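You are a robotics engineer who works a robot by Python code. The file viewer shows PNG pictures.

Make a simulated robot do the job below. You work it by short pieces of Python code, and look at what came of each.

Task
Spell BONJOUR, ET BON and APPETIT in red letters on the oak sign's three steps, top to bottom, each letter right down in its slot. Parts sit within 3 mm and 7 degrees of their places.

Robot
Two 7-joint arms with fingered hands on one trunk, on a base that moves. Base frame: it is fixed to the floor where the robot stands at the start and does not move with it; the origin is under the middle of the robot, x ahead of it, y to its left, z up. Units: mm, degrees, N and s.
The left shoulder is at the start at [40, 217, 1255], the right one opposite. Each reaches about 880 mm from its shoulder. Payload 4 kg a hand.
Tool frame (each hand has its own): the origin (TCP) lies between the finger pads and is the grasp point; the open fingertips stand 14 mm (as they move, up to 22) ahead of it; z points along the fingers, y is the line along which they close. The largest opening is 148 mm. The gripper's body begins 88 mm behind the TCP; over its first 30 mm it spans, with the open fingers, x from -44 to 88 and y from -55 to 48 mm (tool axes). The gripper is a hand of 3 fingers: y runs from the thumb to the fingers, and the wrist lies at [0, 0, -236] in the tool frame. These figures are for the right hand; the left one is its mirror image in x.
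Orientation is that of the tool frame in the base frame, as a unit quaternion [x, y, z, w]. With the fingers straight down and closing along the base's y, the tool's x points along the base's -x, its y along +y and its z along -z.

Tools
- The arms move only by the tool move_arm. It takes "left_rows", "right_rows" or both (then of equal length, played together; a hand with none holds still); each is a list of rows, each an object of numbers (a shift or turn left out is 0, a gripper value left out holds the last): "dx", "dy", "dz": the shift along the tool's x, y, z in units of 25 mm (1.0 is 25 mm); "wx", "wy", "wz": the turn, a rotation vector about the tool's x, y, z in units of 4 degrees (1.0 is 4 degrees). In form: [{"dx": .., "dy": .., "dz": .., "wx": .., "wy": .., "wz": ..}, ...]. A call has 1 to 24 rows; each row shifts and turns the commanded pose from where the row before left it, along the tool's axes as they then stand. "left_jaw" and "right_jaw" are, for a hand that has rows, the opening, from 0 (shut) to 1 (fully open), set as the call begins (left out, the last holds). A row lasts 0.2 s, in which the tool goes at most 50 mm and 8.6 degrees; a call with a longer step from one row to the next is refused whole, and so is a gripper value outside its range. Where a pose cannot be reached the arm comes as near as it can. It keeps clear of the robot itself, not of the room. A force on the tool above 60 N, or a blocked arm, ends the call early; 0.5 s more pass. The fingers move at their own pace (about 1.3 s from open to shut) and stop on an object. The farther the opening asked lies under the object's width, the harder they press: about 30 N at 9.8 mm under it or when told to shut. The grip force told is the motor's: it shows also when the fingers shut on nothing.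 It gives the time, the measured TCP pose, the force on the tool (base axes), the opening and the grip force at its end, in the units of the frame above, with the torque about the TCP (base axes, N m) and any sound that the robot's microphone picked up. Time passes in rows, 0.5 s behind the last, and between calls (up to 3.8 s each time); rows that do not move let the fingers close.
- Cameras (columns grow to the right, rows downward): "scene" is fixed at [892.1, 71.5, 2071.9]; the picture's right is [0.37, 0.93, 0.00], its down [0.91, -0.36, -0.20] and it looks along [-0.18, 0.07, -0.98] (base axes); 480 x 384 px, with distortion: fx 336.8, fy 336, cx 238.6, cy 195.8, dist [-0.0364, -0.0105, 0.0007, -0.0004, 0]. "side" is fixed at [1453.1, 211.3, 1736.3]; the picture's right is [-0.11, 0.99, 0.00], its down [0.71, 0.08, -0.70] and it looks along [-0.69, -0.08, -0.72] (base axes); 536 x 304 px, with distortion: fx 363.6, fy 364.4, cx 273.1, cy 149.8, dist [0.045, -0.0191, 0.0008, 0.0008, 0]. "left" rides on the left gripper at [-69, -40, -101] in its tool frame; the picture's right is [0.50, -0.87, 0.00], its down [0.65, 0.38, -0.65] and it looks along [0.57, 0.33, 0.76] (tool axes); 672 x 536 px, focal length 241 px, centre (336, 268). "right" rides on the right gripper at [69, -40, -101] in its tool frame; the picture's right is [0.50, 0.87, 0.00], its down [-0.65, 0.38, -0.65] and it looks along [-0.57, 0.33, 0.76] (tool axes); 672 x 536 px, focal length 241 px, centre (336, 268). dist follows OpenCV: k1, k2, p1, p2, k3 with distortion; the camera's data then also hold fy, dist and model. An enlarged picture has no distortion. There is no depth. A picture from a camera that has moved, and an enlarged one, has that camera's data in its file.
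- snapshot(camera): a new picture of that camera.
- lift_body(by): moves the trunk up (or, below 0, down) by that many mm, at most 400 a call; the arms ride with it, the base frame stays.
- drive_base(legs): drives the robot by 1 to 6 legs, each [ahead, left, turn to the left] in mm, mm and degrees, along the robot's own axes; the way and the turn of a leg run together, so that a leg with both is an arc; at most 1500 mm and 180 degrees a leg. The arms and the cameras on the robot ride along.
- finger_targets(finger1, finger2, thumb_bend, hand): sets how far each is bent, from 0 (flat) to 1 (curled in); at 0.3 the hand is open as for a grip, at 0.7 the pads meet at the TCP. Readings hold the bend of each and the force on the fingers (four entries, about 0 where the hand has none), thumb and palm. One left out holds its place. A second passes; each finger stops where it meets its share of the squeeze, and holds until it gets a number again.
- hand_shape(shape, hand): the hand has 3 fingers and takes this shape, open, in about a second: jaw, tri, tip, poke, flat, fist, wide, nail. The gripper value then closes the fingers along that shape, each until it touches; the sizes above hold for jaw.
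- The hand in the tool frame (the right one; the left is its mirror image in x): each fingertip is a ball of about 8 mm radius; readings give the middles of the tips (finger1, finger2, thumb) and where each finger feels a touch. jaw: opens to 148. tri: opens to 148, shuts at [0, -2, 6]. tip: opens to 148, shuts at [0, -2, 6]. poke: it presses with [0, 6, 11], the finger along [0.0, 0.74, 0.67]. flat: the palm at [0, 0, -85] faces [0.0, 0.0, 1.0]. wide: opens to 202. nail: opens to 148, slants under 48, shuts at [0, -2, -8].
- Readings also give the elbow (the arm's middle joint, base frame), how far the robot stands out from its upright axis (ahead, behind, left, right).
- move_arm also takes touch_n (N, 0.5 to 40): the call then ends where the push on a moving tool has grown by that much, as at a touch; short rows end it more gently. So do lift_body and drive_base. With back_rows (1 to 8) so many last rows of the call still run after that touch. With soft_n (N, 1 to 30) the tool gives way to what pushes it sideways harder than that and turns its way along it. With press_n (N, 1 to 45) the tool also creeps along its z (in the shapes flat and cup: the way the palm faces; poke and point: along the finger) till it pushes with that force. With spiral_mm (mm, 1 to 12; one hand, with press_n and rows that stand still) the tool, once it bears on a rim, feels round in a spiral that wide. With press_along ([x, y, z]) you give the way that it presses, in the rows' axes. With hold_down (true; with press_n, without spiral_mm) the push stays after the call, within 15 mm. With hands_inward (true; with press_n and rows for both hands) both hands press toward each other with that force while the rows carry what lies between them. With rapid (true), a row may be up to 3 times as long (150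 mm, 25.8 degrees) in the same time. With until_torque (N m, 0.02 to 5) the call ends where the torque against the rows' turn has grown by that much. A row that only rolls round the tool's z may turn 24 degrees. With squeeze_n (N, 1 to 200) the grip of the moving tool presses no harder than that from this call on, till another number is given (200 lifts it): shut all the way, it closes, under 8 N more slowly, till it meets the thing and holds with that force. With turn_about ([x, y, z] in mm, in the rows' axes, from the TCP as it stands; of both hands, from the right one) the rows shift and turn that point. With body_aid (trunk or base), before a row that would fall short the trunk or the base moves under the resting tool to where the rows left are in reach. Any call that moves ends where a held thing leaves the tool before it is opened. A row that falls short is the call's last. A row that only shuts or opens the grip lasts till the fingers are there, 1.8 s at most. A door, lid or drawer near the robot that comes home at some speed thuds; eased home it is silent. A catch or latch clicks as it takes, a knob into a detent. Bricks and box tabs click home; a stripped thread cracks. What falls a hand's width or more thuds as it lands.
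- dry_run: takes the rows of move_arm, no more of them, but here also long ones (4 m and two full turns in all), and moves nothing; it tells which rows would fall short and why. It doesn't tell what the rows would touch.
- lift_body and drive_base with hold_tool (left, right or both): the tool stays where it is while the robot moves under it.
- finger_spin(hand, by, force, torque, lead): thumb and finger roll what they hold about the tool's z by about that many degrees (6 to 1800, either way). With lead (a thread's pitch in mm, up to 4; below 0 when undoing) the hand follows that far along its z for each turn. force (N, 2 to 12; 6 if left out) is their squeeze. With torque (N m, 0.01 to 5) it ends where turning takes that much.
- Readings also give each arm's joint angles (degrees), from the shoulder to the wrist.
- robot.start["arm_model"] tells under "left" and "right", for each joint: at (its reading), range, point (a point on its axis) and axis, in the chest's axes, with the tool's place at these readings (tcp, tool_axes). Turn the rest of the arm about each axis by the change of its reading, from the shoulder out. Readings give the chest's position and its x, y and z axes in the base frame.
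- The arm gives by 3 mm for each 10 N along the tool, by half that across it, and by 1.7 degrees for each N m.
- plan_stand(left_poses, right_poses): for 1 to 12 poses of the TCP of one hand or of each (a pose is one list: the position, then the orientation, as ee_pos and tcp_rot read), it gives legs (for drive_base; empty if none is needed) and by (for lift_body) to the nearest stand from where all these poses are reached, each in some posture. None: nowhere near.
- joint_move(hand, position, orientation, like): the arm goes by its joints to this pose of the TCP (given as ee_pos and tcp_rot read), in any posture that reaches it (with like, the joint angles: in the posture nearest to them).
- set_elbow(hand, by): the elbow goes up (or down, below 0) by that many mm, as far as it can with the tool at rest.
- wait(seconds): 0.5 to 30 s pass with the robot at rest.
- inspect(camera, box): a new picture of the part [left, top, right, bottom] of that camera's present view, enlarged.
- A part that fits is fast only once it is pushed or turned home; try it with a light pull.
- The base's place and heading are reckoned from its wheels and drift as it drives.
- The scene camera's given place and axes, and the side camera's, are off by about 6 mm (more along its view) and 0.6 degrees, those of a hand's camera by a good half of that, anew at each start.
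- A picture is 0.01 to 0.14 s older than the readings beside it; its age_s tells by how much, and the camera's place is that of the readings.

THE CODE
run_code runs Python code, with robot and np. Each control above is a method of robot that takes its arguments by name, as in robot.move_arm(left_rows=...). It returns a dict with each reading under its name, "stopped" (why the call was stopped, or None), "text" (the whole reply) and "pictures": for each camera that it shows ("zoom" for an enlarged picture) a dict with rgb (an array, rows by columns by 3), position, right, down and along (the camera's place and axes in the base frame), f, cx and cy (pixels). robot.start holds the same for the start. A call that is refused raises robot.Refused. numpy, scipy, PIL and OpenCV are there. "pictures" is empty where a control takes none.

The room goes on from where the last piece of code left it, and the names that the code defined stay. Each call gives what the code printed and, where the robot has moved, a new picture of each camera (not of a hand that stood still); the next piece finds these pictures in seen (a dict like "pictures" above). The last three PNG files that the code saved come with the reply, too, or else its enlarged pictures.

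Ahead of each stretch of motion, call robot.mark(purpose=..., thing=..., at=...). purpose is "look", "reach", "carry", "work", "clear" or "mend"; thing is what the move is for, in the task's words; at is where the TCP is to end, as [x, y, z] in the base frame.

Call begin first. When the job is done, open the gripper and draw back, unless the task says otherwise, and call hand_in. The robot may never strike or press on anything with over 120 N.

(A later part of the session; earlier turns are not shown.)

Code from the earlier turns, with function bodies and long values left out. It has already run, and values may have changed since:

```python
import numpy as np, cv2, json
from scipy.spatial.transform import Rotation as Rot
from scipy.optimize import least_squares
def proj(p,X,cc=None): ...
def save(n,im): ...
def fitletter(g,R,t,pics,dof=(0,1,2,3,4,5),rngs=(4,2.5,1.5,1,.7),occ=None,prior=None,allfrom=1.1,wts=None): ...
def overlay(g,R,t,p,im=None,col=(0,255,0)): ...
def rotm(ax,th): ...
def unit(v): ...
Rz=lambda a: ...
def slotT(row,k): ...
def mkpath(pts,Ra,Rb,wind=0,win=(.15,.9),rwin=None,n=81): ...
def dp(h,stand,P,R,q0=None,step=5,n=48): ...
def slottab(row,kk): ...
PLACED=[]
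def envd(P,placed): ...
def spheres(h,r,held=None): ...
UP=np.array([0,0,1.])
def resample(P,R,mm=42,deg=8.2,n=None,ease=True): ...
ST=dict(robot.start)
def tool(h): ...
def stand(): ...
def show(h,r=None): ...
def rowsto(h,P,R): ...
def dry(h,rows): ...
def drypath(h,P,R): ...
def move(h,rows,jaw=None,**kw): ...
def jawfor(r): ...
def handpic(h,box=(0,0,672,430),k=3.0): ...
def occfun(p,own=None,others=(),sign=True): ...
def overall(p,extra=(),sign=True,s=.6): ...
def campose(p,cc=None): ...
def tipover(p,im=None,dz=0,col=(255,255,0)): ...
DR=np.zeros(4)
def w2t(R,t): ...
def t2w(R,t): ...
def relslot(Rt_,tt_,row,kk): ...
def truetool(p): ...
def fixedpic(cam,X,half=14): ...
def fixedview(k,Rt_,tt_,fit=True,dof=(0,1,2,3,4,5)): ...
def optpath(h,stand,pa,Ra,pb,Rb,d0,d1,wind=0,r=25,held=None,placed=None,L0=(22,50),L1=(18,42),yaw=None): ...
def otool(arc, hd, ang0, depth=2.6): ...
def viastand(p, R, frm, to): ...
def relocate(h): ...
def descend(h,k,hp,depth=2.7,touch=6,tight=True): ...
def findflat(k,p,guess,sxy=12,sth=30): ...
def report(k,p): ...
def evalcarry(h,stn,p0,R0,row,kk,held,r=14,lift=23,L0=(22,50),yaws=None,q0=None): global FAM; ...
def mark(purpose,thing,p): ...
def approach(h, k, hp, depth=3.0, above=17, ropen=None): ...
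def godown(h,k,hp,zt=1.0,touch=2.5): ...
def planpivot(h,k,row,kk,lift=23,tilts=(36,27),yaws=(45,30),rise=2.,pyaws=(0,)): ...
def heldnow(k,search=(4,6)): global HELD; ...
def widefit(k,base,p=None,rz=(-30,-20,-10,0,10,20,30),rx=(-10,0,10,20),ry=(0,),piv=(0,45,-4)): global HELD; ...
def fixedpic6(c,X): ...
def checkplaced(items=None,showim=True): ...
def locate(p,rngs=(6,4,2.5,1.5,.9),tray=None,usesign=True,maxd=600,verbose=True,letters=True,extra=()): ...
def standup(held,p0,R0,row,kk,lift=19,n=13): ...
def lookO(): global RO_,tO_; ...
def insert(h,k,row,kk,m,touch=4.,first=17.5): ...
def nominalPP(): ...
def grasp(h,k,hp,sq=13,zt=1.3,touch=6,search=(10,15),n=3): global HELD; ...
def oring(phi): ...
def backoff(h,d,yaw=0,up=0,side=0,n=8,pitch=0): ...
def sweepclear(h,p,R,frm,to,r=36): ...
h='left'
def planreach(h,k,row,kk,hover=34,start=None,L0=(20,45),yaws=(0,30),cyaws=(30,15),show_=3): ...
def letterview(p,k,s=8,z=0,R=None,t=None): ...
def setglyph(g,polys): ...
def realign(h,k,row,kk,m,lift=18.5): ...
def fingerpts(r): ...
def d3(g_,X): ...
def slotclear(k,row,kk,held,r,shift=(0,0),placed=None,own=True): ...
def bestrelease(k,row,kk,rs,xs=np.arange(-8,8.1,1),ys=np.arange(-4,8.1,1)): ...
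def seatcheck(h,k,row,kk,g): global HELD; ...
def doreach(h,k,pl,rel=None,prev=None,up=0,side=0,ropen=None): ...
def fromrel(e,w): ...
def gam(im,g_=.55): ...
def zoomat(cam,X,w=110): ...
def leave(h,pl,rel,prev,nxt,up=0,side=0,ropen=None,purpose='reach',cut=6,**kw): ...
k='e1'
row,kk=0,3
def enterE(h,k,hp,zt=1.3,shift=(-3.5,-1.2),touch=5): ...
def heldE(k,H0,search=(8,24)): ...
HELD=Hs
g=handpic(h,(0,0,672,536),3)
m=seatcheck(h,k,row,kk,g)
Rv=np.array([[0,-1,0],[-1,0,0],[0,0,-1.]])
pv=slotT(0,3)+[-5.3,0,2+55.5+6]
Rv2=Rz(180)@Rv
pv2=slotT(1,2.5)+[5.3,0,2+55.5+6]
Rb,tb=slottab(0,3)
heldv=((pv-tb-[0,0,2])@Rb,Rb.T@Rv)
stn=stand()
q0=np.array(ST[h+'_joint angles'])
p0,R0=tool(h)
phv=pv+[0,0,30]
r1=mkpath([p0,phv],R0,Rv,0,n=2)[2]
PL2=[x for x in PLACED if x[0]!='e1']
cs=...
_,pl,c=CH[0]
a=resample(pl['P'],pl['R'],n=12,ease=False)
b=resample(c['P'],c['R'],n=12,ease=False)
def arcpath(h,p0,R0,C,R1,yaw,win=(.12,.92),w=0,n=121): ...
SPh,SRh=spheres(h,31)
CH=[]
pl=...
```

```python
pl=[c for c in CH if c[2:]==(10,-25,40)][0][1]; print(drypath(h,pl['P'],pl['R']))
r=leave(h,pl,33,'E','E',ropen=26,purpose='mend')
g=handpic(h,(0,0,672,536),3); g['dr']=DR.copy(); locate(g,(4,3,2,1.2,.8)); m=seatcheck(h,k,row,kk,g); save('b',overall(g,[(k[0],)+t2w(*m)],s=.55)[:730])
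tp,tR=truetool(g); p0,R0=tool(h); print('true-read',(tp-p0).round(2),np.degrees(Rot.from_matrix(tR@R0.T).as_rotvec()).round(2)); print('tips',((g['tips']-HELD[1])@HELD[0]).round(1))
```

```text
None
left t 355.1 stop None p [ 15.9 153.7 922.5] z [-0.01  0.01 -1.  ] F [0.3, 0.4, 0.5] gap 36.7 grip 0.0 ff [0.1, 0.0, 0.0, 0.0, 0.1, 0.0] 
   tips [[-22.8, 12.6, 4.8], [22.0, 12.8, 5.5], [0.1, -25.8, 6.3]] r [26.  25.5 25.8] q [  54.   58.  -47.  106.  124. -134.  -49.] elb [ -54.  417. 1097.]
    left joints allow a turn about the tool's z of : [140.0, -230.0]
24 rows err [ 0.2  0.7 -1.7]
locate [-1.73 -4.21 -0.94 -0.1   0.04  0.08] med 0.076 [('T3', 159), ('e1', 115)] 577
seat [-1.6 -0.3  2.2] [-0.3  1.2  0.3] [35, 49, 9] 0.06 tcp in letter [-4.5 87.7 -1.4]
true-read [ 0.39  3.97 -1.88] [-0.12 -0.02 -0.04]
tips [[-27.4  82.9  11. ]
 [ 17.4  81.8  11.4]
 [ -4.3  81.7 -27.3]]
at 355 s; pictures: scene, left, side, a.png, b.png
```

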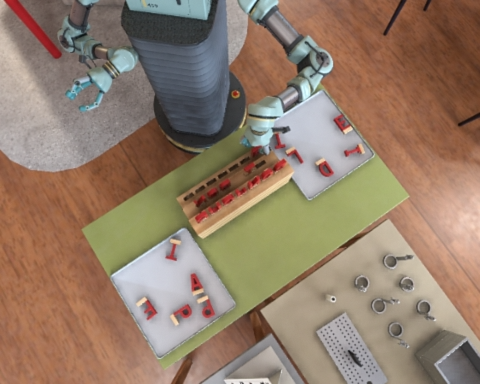

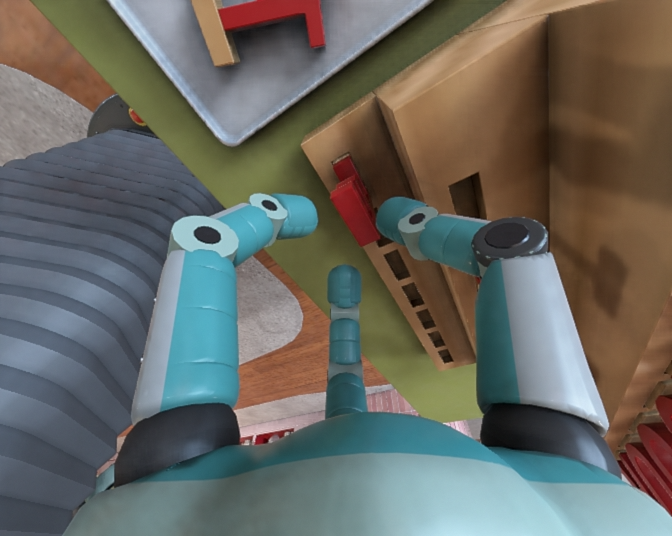

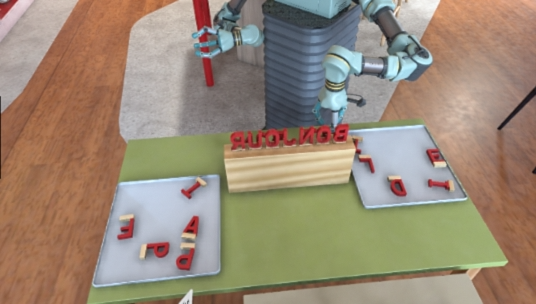

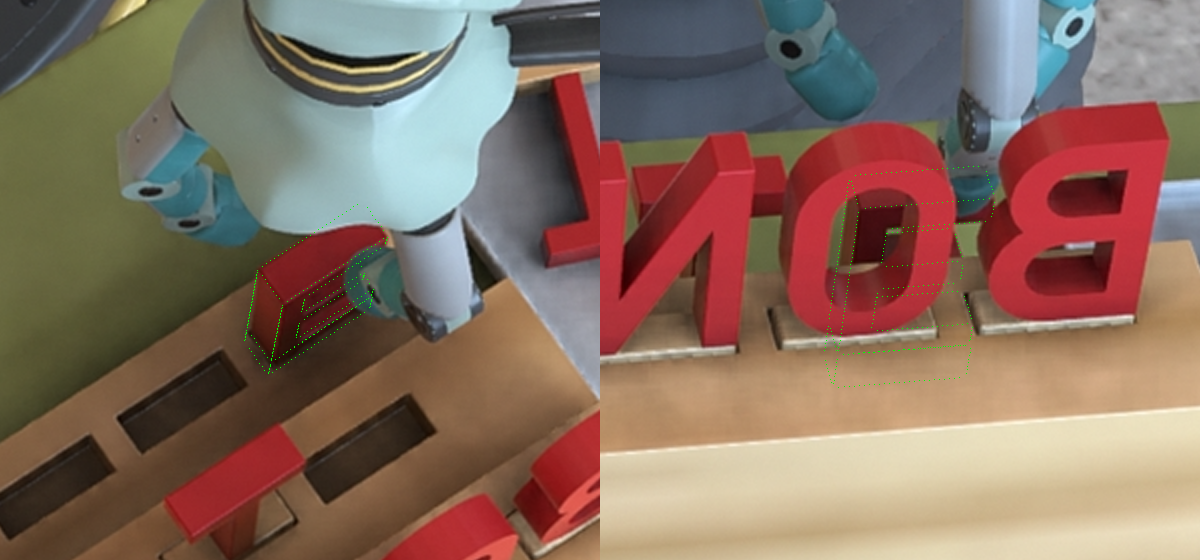

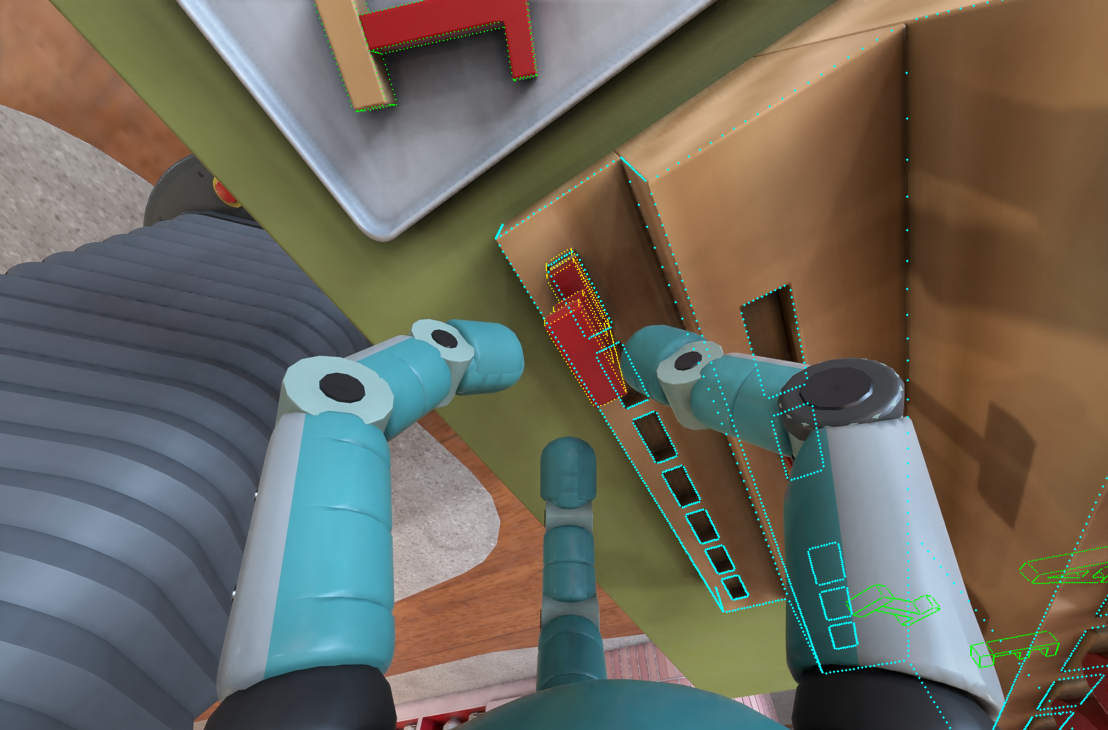

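```python
def tipcheck(g,cams=('scene','side'),s=4):
    tp,tR=truetool(g); Rw,tw=t2w(tR,tp); ims=[]
    for c in cams:
        p=fixedpic(c,tw); im=cv2.resize(p['rgb'],None,fx=s,fy=s,interpolation=cv2.INTER_CUBIC); q=dict(p,f=p['f']*s,cx=p['cx']*s+(s-1)/2,cy=p['cy']*s+(s-1)/2); C,Rc=campose(q)
        for t in g['tips']:
            X=tw+Rw@t; u=proj(q,X)[0]; rad=q['f']*8/((X-C)@Rc[:,2]); cv2.circle(im,(int(u[0]),int(u[1])),int(rad),(255,255,0),1); cv2.circle(im,(int(u[0]),int(u[1])),2,(255,255,0),-1)
            e=unit(np.r_[t[:2],0]); rr=np.linalg.norm(t[:2])
            for rad_,z in((np.interp(rr,[8,38,82],[23,49,80]),np.interp(rr,[8,38,82],[-7,-11,-14])),(np.interp(rr,[8,38,82],[48,61,69]),np.interp(rr,[8,38,82],[-37,-41,-45]))):
                u=proj(q,tw+Rw@(e*rad_+[0,0,z]))[0]; cv2.circle(im,(int(u[0]),int(u[1])),3,(255,0,255),-1)
        u=proj(q,tw)[0].astype(int); x=np.clip(u[0]-450,0,im.shape[1]-900); y=np.clip(u[1]-400,0,im.shape[0]-800); ims.append(im[y:y+800,x:x+900])
    return np.hstack(ims)
save('a',tipcheck(g)); save('b',tipover(g)[450:1100,650:1450])
```

```text
at 355 s; pictures: a.png, b.png
```

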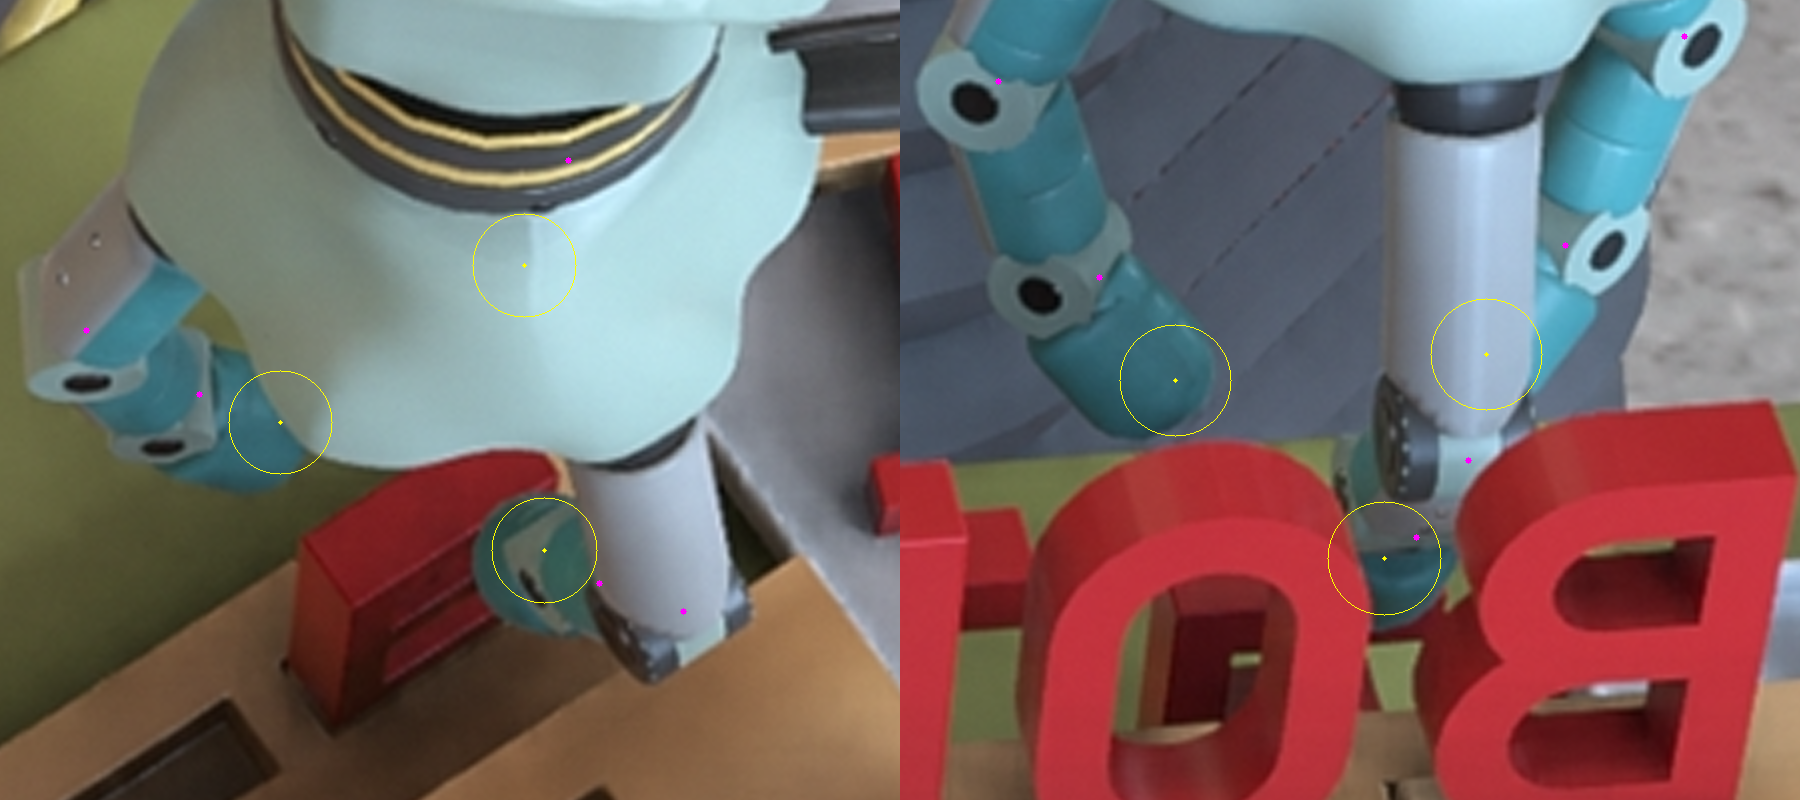

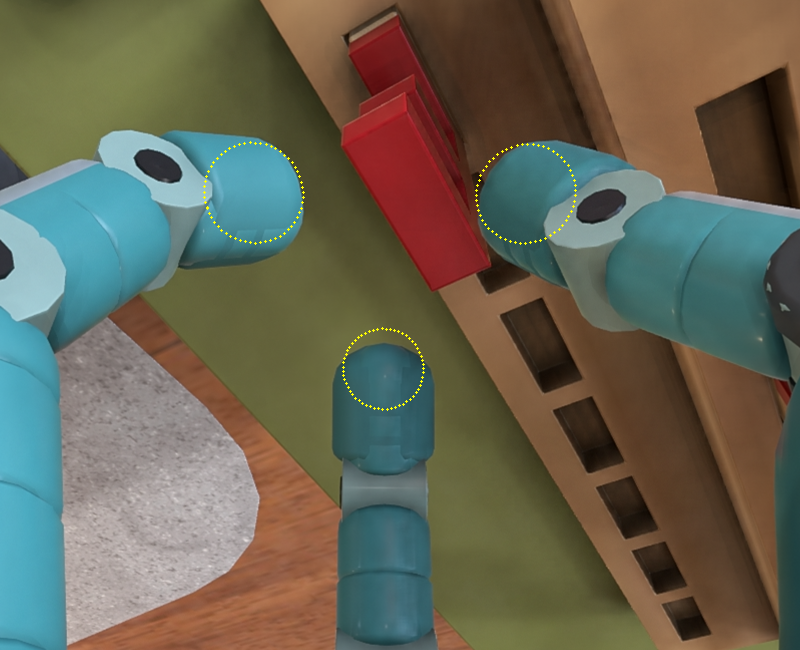

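```python
p0,R0=tool(h); pr=p0+[0,-3.3,-26.7]; mark('reach','letter E',pr)
P=np.array([p0+[0,-1.8,-4],p0+[0,-3.3,-10],pr+[0,0,11],pr+[0,0,6],pr+[0,0,2],pr]); r=move(h,rowsto(h,P,[Rv]*len(P)),touch_n=3); show(h,r); print('err',(tool(h)[0]-pr).round(1))
g=handpic(h,(0,0,672,536),3); g['dr']=DR.copy(); locate(g,(4,3,2,1.2,.8)); m=seatcheck(h,k,row,kk,g); print('tips',((g['tips']-HELD[1])@HELD[0]).round(1)); im=g['rgb'].copy(); overlay('e',*t2w(*m),g,im); save('b',im[350:1100,600:1500])
```

```text
left t 356.8 stop None p [ 16.2 151.2 896.1] z [ 0.  0. -1.] F [0.5, 0.4, 0.1] gap 36.7 grip 0.2 ff [0.0, 0.0, 0.0, 0.0, 0.0, 0.1] 
   tips [[-22.8, 12.6, 4.8], [22.0, 12.8, 5.5], [0.1, -25.8, 6.3]] r [26.  25.5 25.8] q [  49.   56.  -45.  105.  118. -131.  -52.] elb [ -61.  416. 1078.]
    left joints allow a turn about the tool's z of : [140.0, -230.0]
err [0.3 0.8 0.3]
locate [-1.59 -2.65 -1.54 -0.1   0.07  0.07] med 0.074 [('T3', 110), ('e1', 111)] 526
seat [-1.5  0.4  2.4] [ 0.2  1.3 -0.1] [40, 18, 2] 0.05 tcp in letter [-1.3 62.6 -2. ]
tips [[-24.   57.4  10.5]
 [ 20.8  56.8  10.7]
 [ -1.2  56.9 -27.9]]
at 357 s; pictures: scene, left, side, a.png, b.png
```

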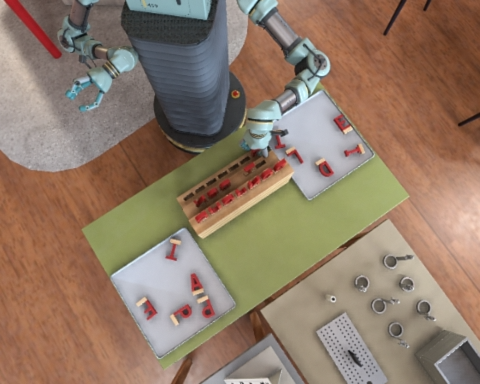

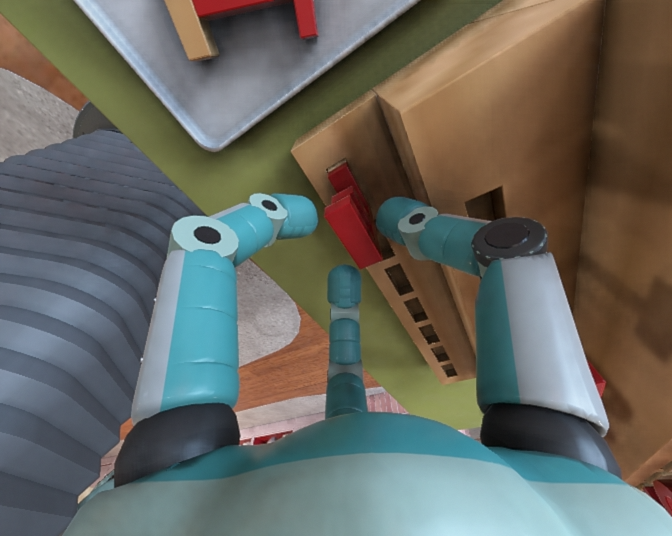

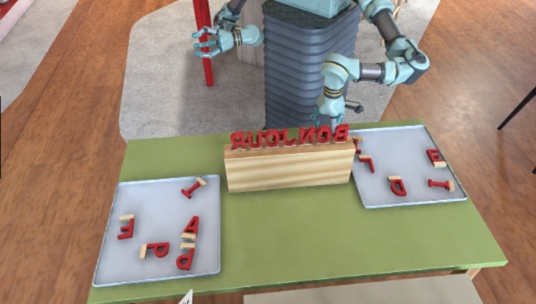

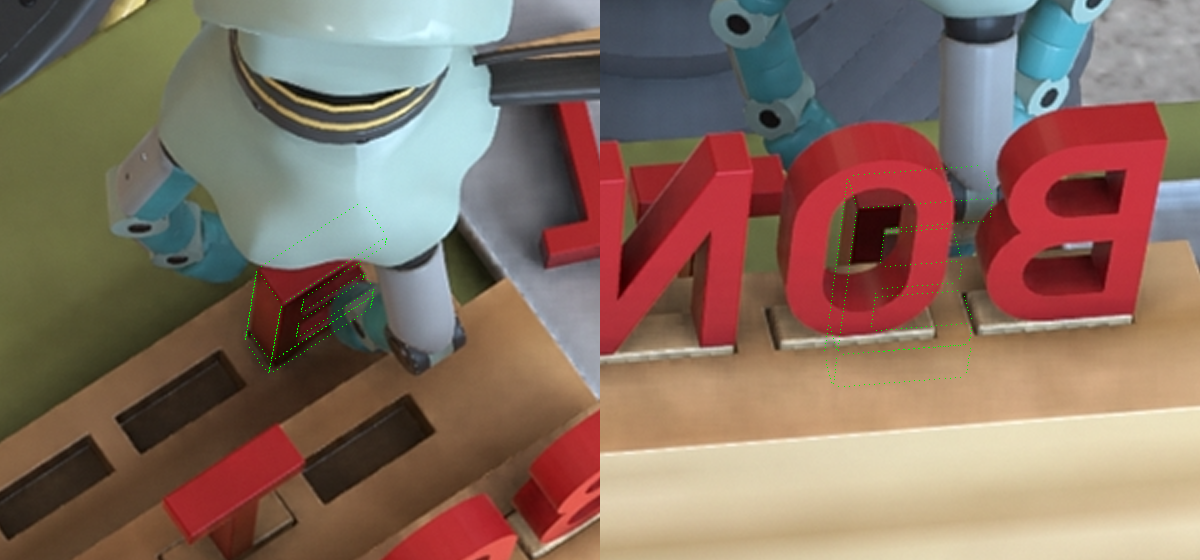

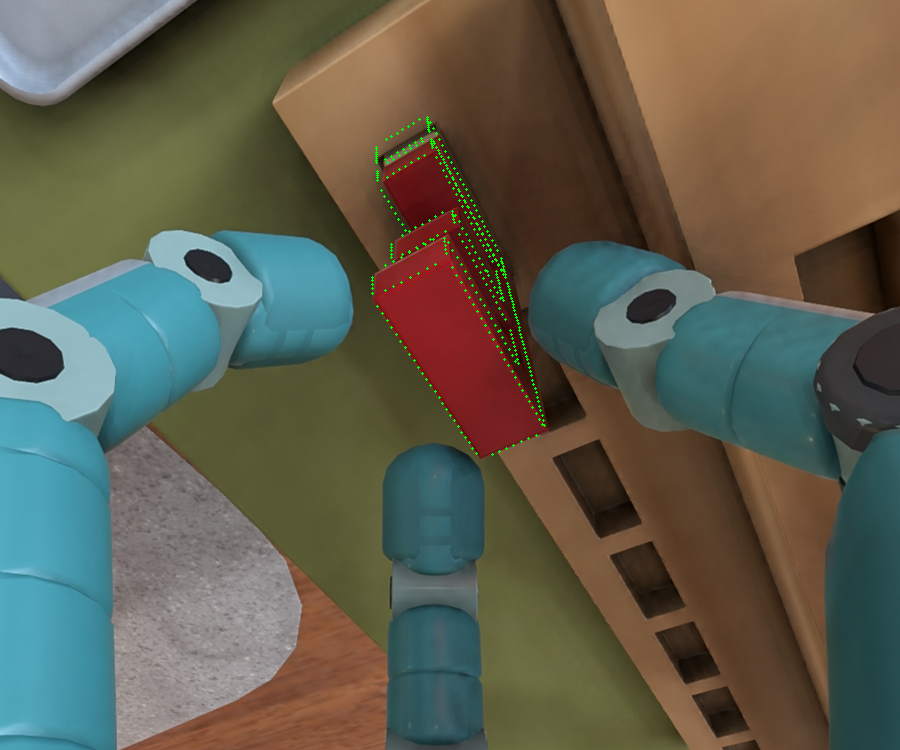

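```python
p0,R0=tool(h); pr=p0+[0,0,-2.2]; mark('reach','letter E',pr); r=move(h,rowsto(h,np.array([pr]),[R0])); print((tool(h)[0]-pr).round(1))
mark('work','letter E',pr); r=move(h,[{}]*4,jaw=jawfor(10.),squeeze_n=14); show(h,r)
g=handpic(h,(0,0,672,536),3); g['dr']=DR.copy(); locate(g,(4,3,2,1.2,.8)); m=seatcheck(h,k,row,kk,g); print('tips',((g['tips']-HELD[1])@HELD[0]).round(1),'touch',((np.array(r['left_touch'])-HELD[1])@HELD[0]).round(1)); im=g['rgb'].copy(); overlay('e',*t2w(*m),g,im); save('b',im[350:1100,600:1500])
```

```text
[-2.1 -1.   1.2]
left t 359.4 stop None p [ 14.3 150.2 895. ] z [ 0.  0. -1.] F [-0.5, -0.5, 0.0] gap 17.7 grip 13.9 ff [9.6, 8.8, 0.0, 0.0, 13.9, 0.0] 
   tips [[-5.9, 6.9, 3.6], [6.6, 7.0, 2.5], [-0.6, -18.6, 4.1]] r [ 9.1  9.6 18.6] q [  48.   56.  -45.  105.  118. -130.  -52.] elb [ -61.  415. 1073.]
    left_mean force : [0.22, 0.15, -0.02]
    left_touch : [[-4.5, 2.5, 3.2], [4.5, 3.5, 3.0], [0.3, -13.3, 4.9]]
    right_mean force : [-0.07, -0.04, 0.01]
    left joints allow a turn about the tool's z of : [140.0, -230.0]
locate [-2.45 -2.75 -1.19 -0.08 -0.01  0.16] med 0.082 [('T3', 100), ('e1', 43)] 502
seat [-2.8 -1.4  2.9] [-0.8  2.8 -3.5] [26, 25, 0] 0.2 tcp in letter [-0.7 60.4  1.6]
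tips [[ -6.2  56.5   8.7]
 [  6.3  57.4   8.1]
 [ -2.4  57.3 -17.1]] touch [[ -5.1  57.1   4.2]
 [  3.9  57.1   4.7]
 [ -1.2  56.2 -11.9]]
at 359 s; pictures: scene, left, side, a.png, b.png
```

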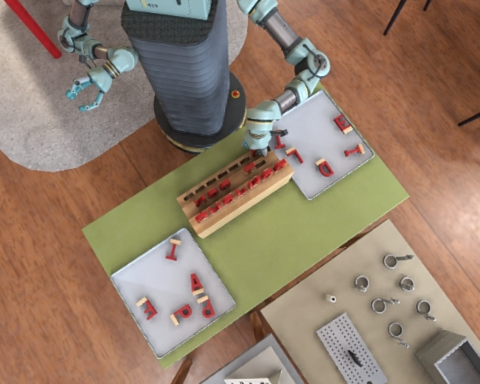

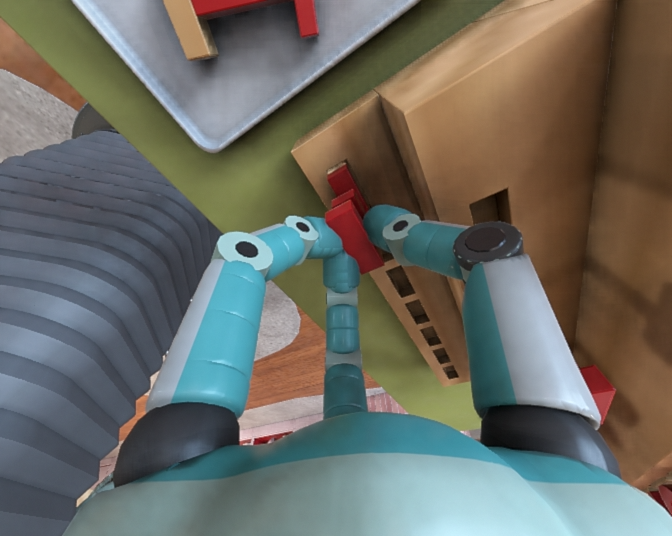

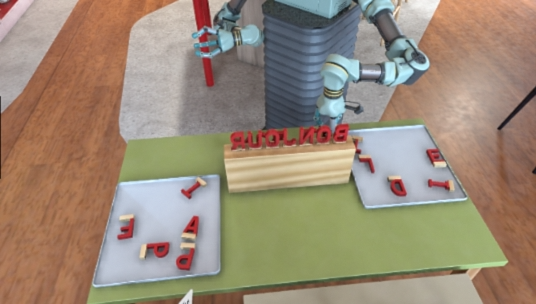

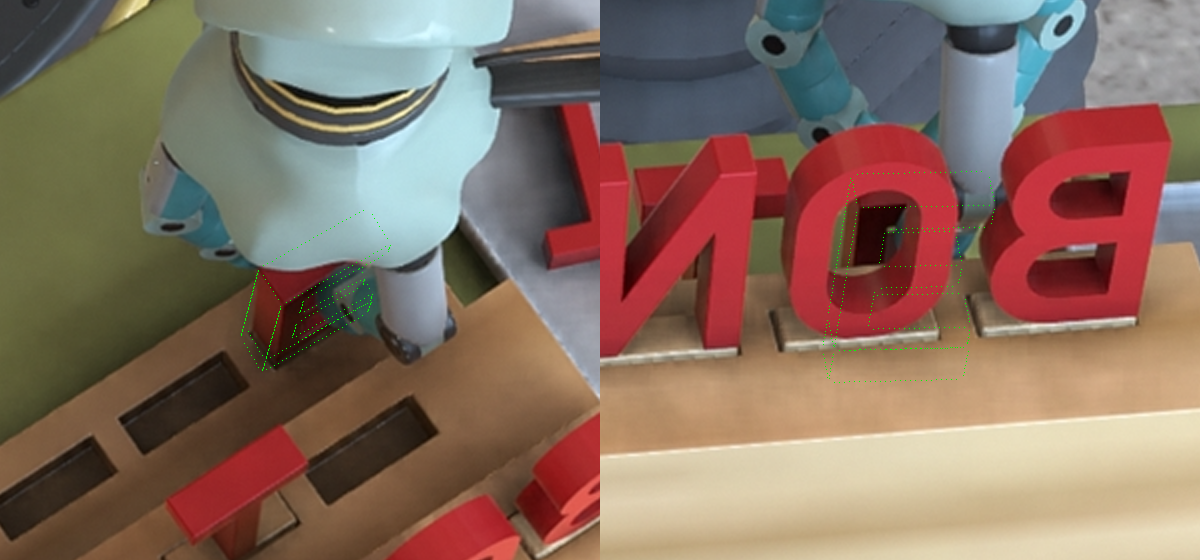

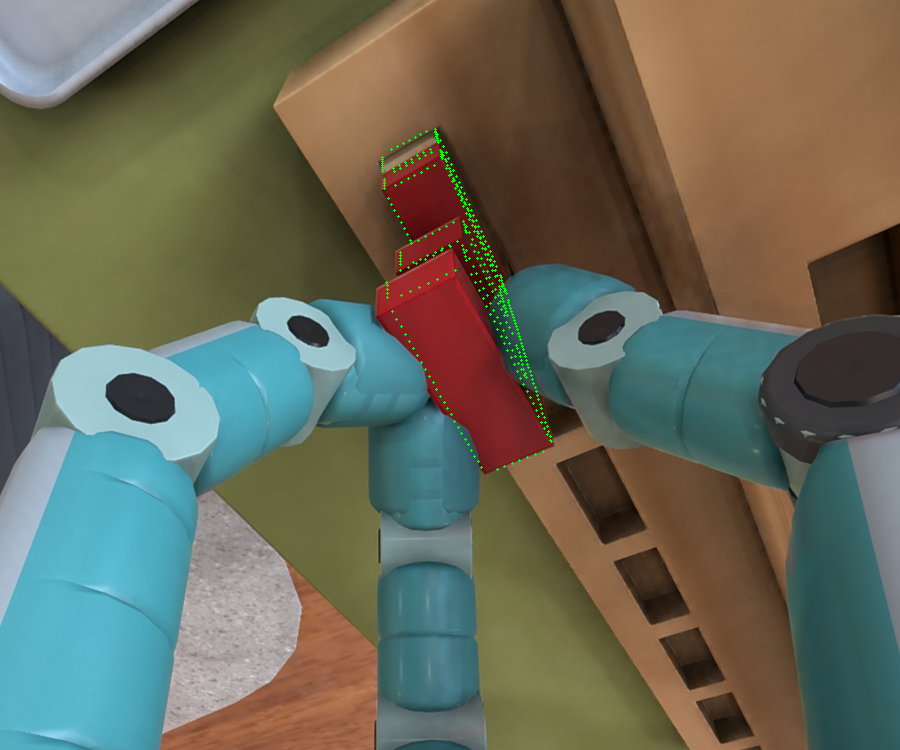

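```python
def pnp(p,R,t,pts,uv,prior=(.02,.02,.02,.02,.02,.02)):
    pts=np.array(pts,float); uv=np.array(uv,float); piv=np.array([0,40,-6.])
    def pose(x): Rn=R@Rot.from_rotvec(np.radians(x[3:])).as_matrix(); return Rn,t+R@(x[:3]+piv)-Rn@piv
    def f(x): Rn,tn=pose(x); return np.r_[(proj(p,pts@Rn.T+tn)-uv).ravel()/5,x*prior]
    s=least_squares(f,np.zeros(6)); print('pnp res px',(s.fun[:-6]*5).round(1)); return pose(s.x)
Rb,tb=slottab(0,3); R_,t_=t2w(Rb,tb+[0,0,3])
pts=[(-19.3,60,0),(-19.3,60,-13.5),(20,60,-13.5),(20,60,0),(-19.3,51,0),(-19.3,51,-13.5),(-13.2,26.5,0),(-13.2,26.5,-13.5),(-19.3,0,0)]
uv=np.array([(378,315),(456,275),(555,443),(483,472),(377,288),(453,249),(396,252),(459,216),(384,168)])+[600,350]
R_,t_=pnp(g,R_,t_,pts,uv); print(relslot(*w2t(R_,t_),0,3))
R_,t_,inf=fitletter('e',R_,t_,[g],rngs=(.9,.7,.6),occ=occfun(g,None,(),False),prior=(.1,.1,.1,.1,.1,.1)); print(inf,relslot(*w2t(R_,t_),0,3))
m=w2t(R_,t_); tp,tR=truetool(g); HELD=(tR.T@m[0],tR.T@(m[1]-tp)); print('tips',((g['tips']-HELD[1])@HELD[0]).round(1),'tcp',(-HELD[0].T@HELD[1]).round(1))
im=g['rgb'].copy(); overlay('e',R_,t_,g,im); save('b',cv2.resize(im[440:880,900:1260],None,fx=2.2,fy=2.2,interpolation=cv2.INTER_CUBIC))
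```

```text
pnp res px [ 0.3  0.2 -0.9  1.2 -2.3  2.1  2.9  0.2  2.2 -1.4 -1.5 -0.2  1.1 -3.6 -0.4 -0.6 -1.3  2.1]
(array([-0.51,  0.9 ,  2.4 ]), array([ 1.73,  0.12, -0.3 ]))
{'n': [133], 'med': 0.11939415666414115, 'x': array([ 0.56, -0.34,  0.8 ,  0.45,  0.34,  0.23])} (array([-0.98,  0.17,  2.04]), array([ 1.49, -0.33,  0.03]))
tips [[ -8.4  57.8   6.2]
 [  4.1  59.2   6.3]
 [ -3.   57.4 -19.3]] tcp [-2.5 61.5 -0.7]
at 359 s; pictures: b.png
```

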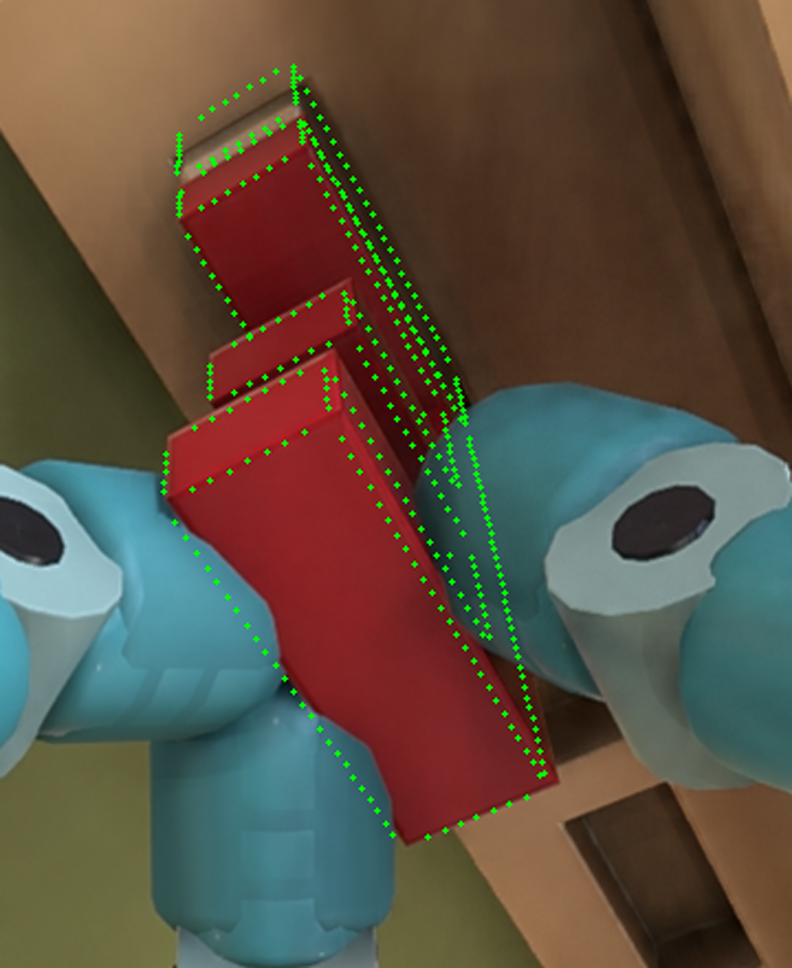

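```python
p0,R0=tool(h); pr=p0+[1.8,-.5,-3.8]; mark('reach','letter E',pr); r=move(h,rowsto(h,np.array([p0,p0+(pr-p0)*.6,pr,pr]),[R0]*4),jawfor(24.5)); print((tool(h)[0]-pr).round(1),ST['left_finger forces'])
mark('work','letter E',pr); r=move(h,[{}]*4,jaw=jawfor(10.),squeeze_n=14); show(h,r)
g=handpic(h,(0,0,672,536),3); g['dr']=DR.copy(); locate(g,(4,3,2,1.2,.8)); R_,t_=t2w(Rb,tb+[0,0,2.5])
R_,t_,inf=fitletter('e',R_,t_,[g],rngs=(1.5,1,.7,.6),occ=occfun(g,None,(),False),prior=(.3,.3,.3,.3,.3,.3)); print(inf,relslot(*w2t(R_,t_),0,3))
m=w2t(R_,t_); tp,tR=truetool(g); HELD=(tR.T@m[0],tR.T@(m[1]-tp)); print('tips',((g['tips']-HELD[1])@HELD[0]).round(1),'tcp',(-HELD[0].T@HELD[1]).round(1))
im=g['rgb'].copy(); overlay('e',R_,t_,g,im); save('b',np.hstack([cv2.resize(x[440:880,900:1260],None,fx=2.2,fy=2.2,interpolation=cv2.INTER_CUBIC) for x in(g['rgb'],im)]))
```

```text
[ 0.1 -1.  -1.5] [0.0, 0.1, 0.1, 0.0, 0.0, 0.0]
left t 363.1 stop None p [ 16.2 148.5 889.6] z [ 0.  0. -1.] F [-0.6, -0.9, -0.1] gap 15.0 grip 10.0 ff [10.0, 0.0, 0.0, 0.0, 11.9, 0.0] 
   tips [[-7.0, 4.7, 1.7], [4.7, 6.4, 1.8], [0.2, -12.9, 4.8]] r [ 8.4  7.9 12.9] q [  48.   56.  -44.  104.  117. -130.  -53.] elb [ -61.  415. 1075.]
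    left_mean force : [0.18, -0.04, -0.07]
    left_touch : [[-6.6, 3.4, -0.2], None, [0.1, -12.2, 1.1]]
    right_mean force : [0.04, 0.17, -0.1]
    left joints allow a turn about the tool's z of : [130.0, -230.0]
locate [-2.19 -3.34 -1.22  0.06  0.16  0.08] med 0.08 [('T3', 100)] 491
{'n': [30], 'med': 0.1948441425740435, 'x': array([ 0.24, -0.11, -0.09,  2.76, -2.55,  0.27])} (array([ 2.2 , -0.52,  2.48]), array([-0.27, -2.76, -2.55]))
tips [[ -6.2  53.9   1.8]
 [  5.6  53.8   3. ]
 [  0.2  50.1 -16. ]] tcp [ 0.6 55.4 -3.3]
at 363 s; pictures: scene, left, side, b.png
```

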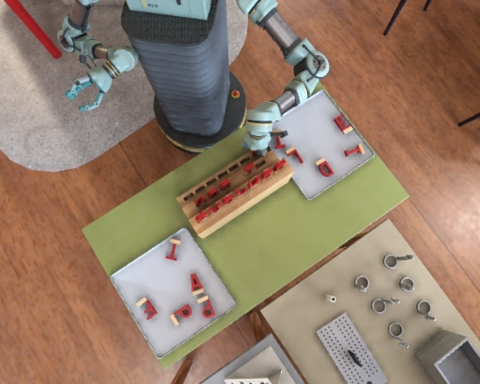

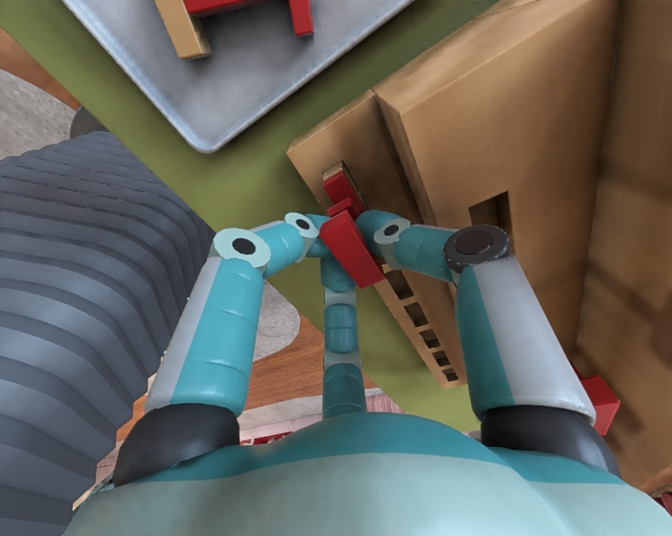

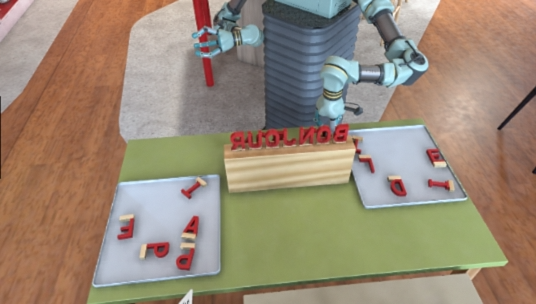

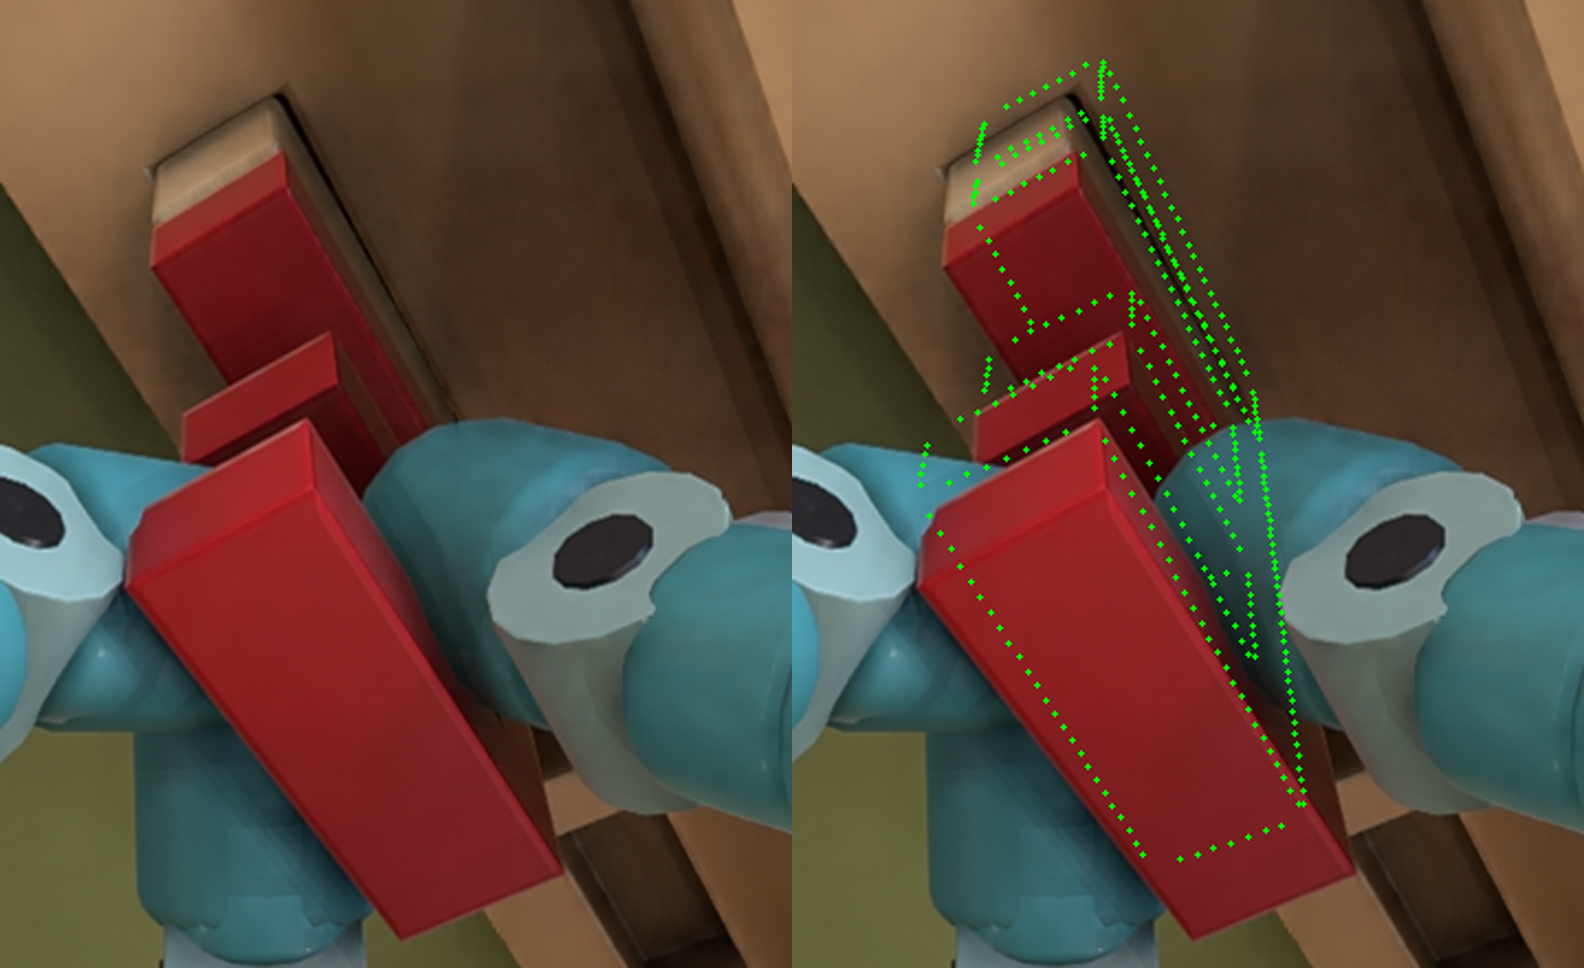

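```python
pts=[(-19.3,60,0),(-19.3,60,-13.5),(20,60,-13.5),(20,60,0),(-19.3,51,-13.5),(-13.2,26.5,0),(-13.2,26.5,-13.5),(-13.2,35.5,-13.5),(-19.3,9,0),(-19.3,9,-13.5),(-19.3,0,0),(-19.3,0,-13.5)]
uv=(np.array([(124,586),(316,486),(563,873),(402,941),(305,419),(181,413),(330,331),(336,384),(150,266),(288,187),(152,229),(285,149)])+.5)/2.2-.5+[900,440]
R_,t_=pnp(g,*t2w(Rb,tb+[0,0,8]),pts,uv); m=w2t(R_,t_); print(relslot(*m,0,3)); UVE=(pts,uv)
HELD=(tR.T@m[0],tR.T@(m[1]-tp)); print('tips',((g['tips']-HELD[1])@HELD[0]).round(1),'tcp',(-HELD[0].T@HELD[1]).round(1),'touch',((np.array([t for t in r['left_touch'] if t is not None])-HELD[1])@HELD[0]).round(1))
im=g['rgb'].copy(); overlay('e',R_,t_,g,im); save('b',cv2.resize(im[440:880,900:1260],None,fx=2.2,fy=2.2,interpolation=cv2.INTER_CUBIC)); save('a',fixedview('e',*m,False)[2]); save('c',tipcheck(g))
```

```text
pnp res px [ 2.4 -1.6 -2.1  0.6 -0.4  2.   0.8  0.4 -0.  -0.3  2.2 -0.5 -0.6  0.6 -0.3 -0.1  0.9 -0.3 -2.  -0.2  1.3 -1.2 -2.1  0.5]
(array([-0.48,  0.2 , 11.32]), array([0.75, 0.48, 0.97]))
tips [[ -7.1  44.4   2.5]
 [  4.5  44.4   4.4]
 [  0.4  41.7 -15.1]] tcp [-0.1 46.3 -2.1] touch [[ -6.7  46.3   1.2]
 [  0.2  45.4 -14.3]]
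at 363 s; pictures: b.png, a.png, c.png
```

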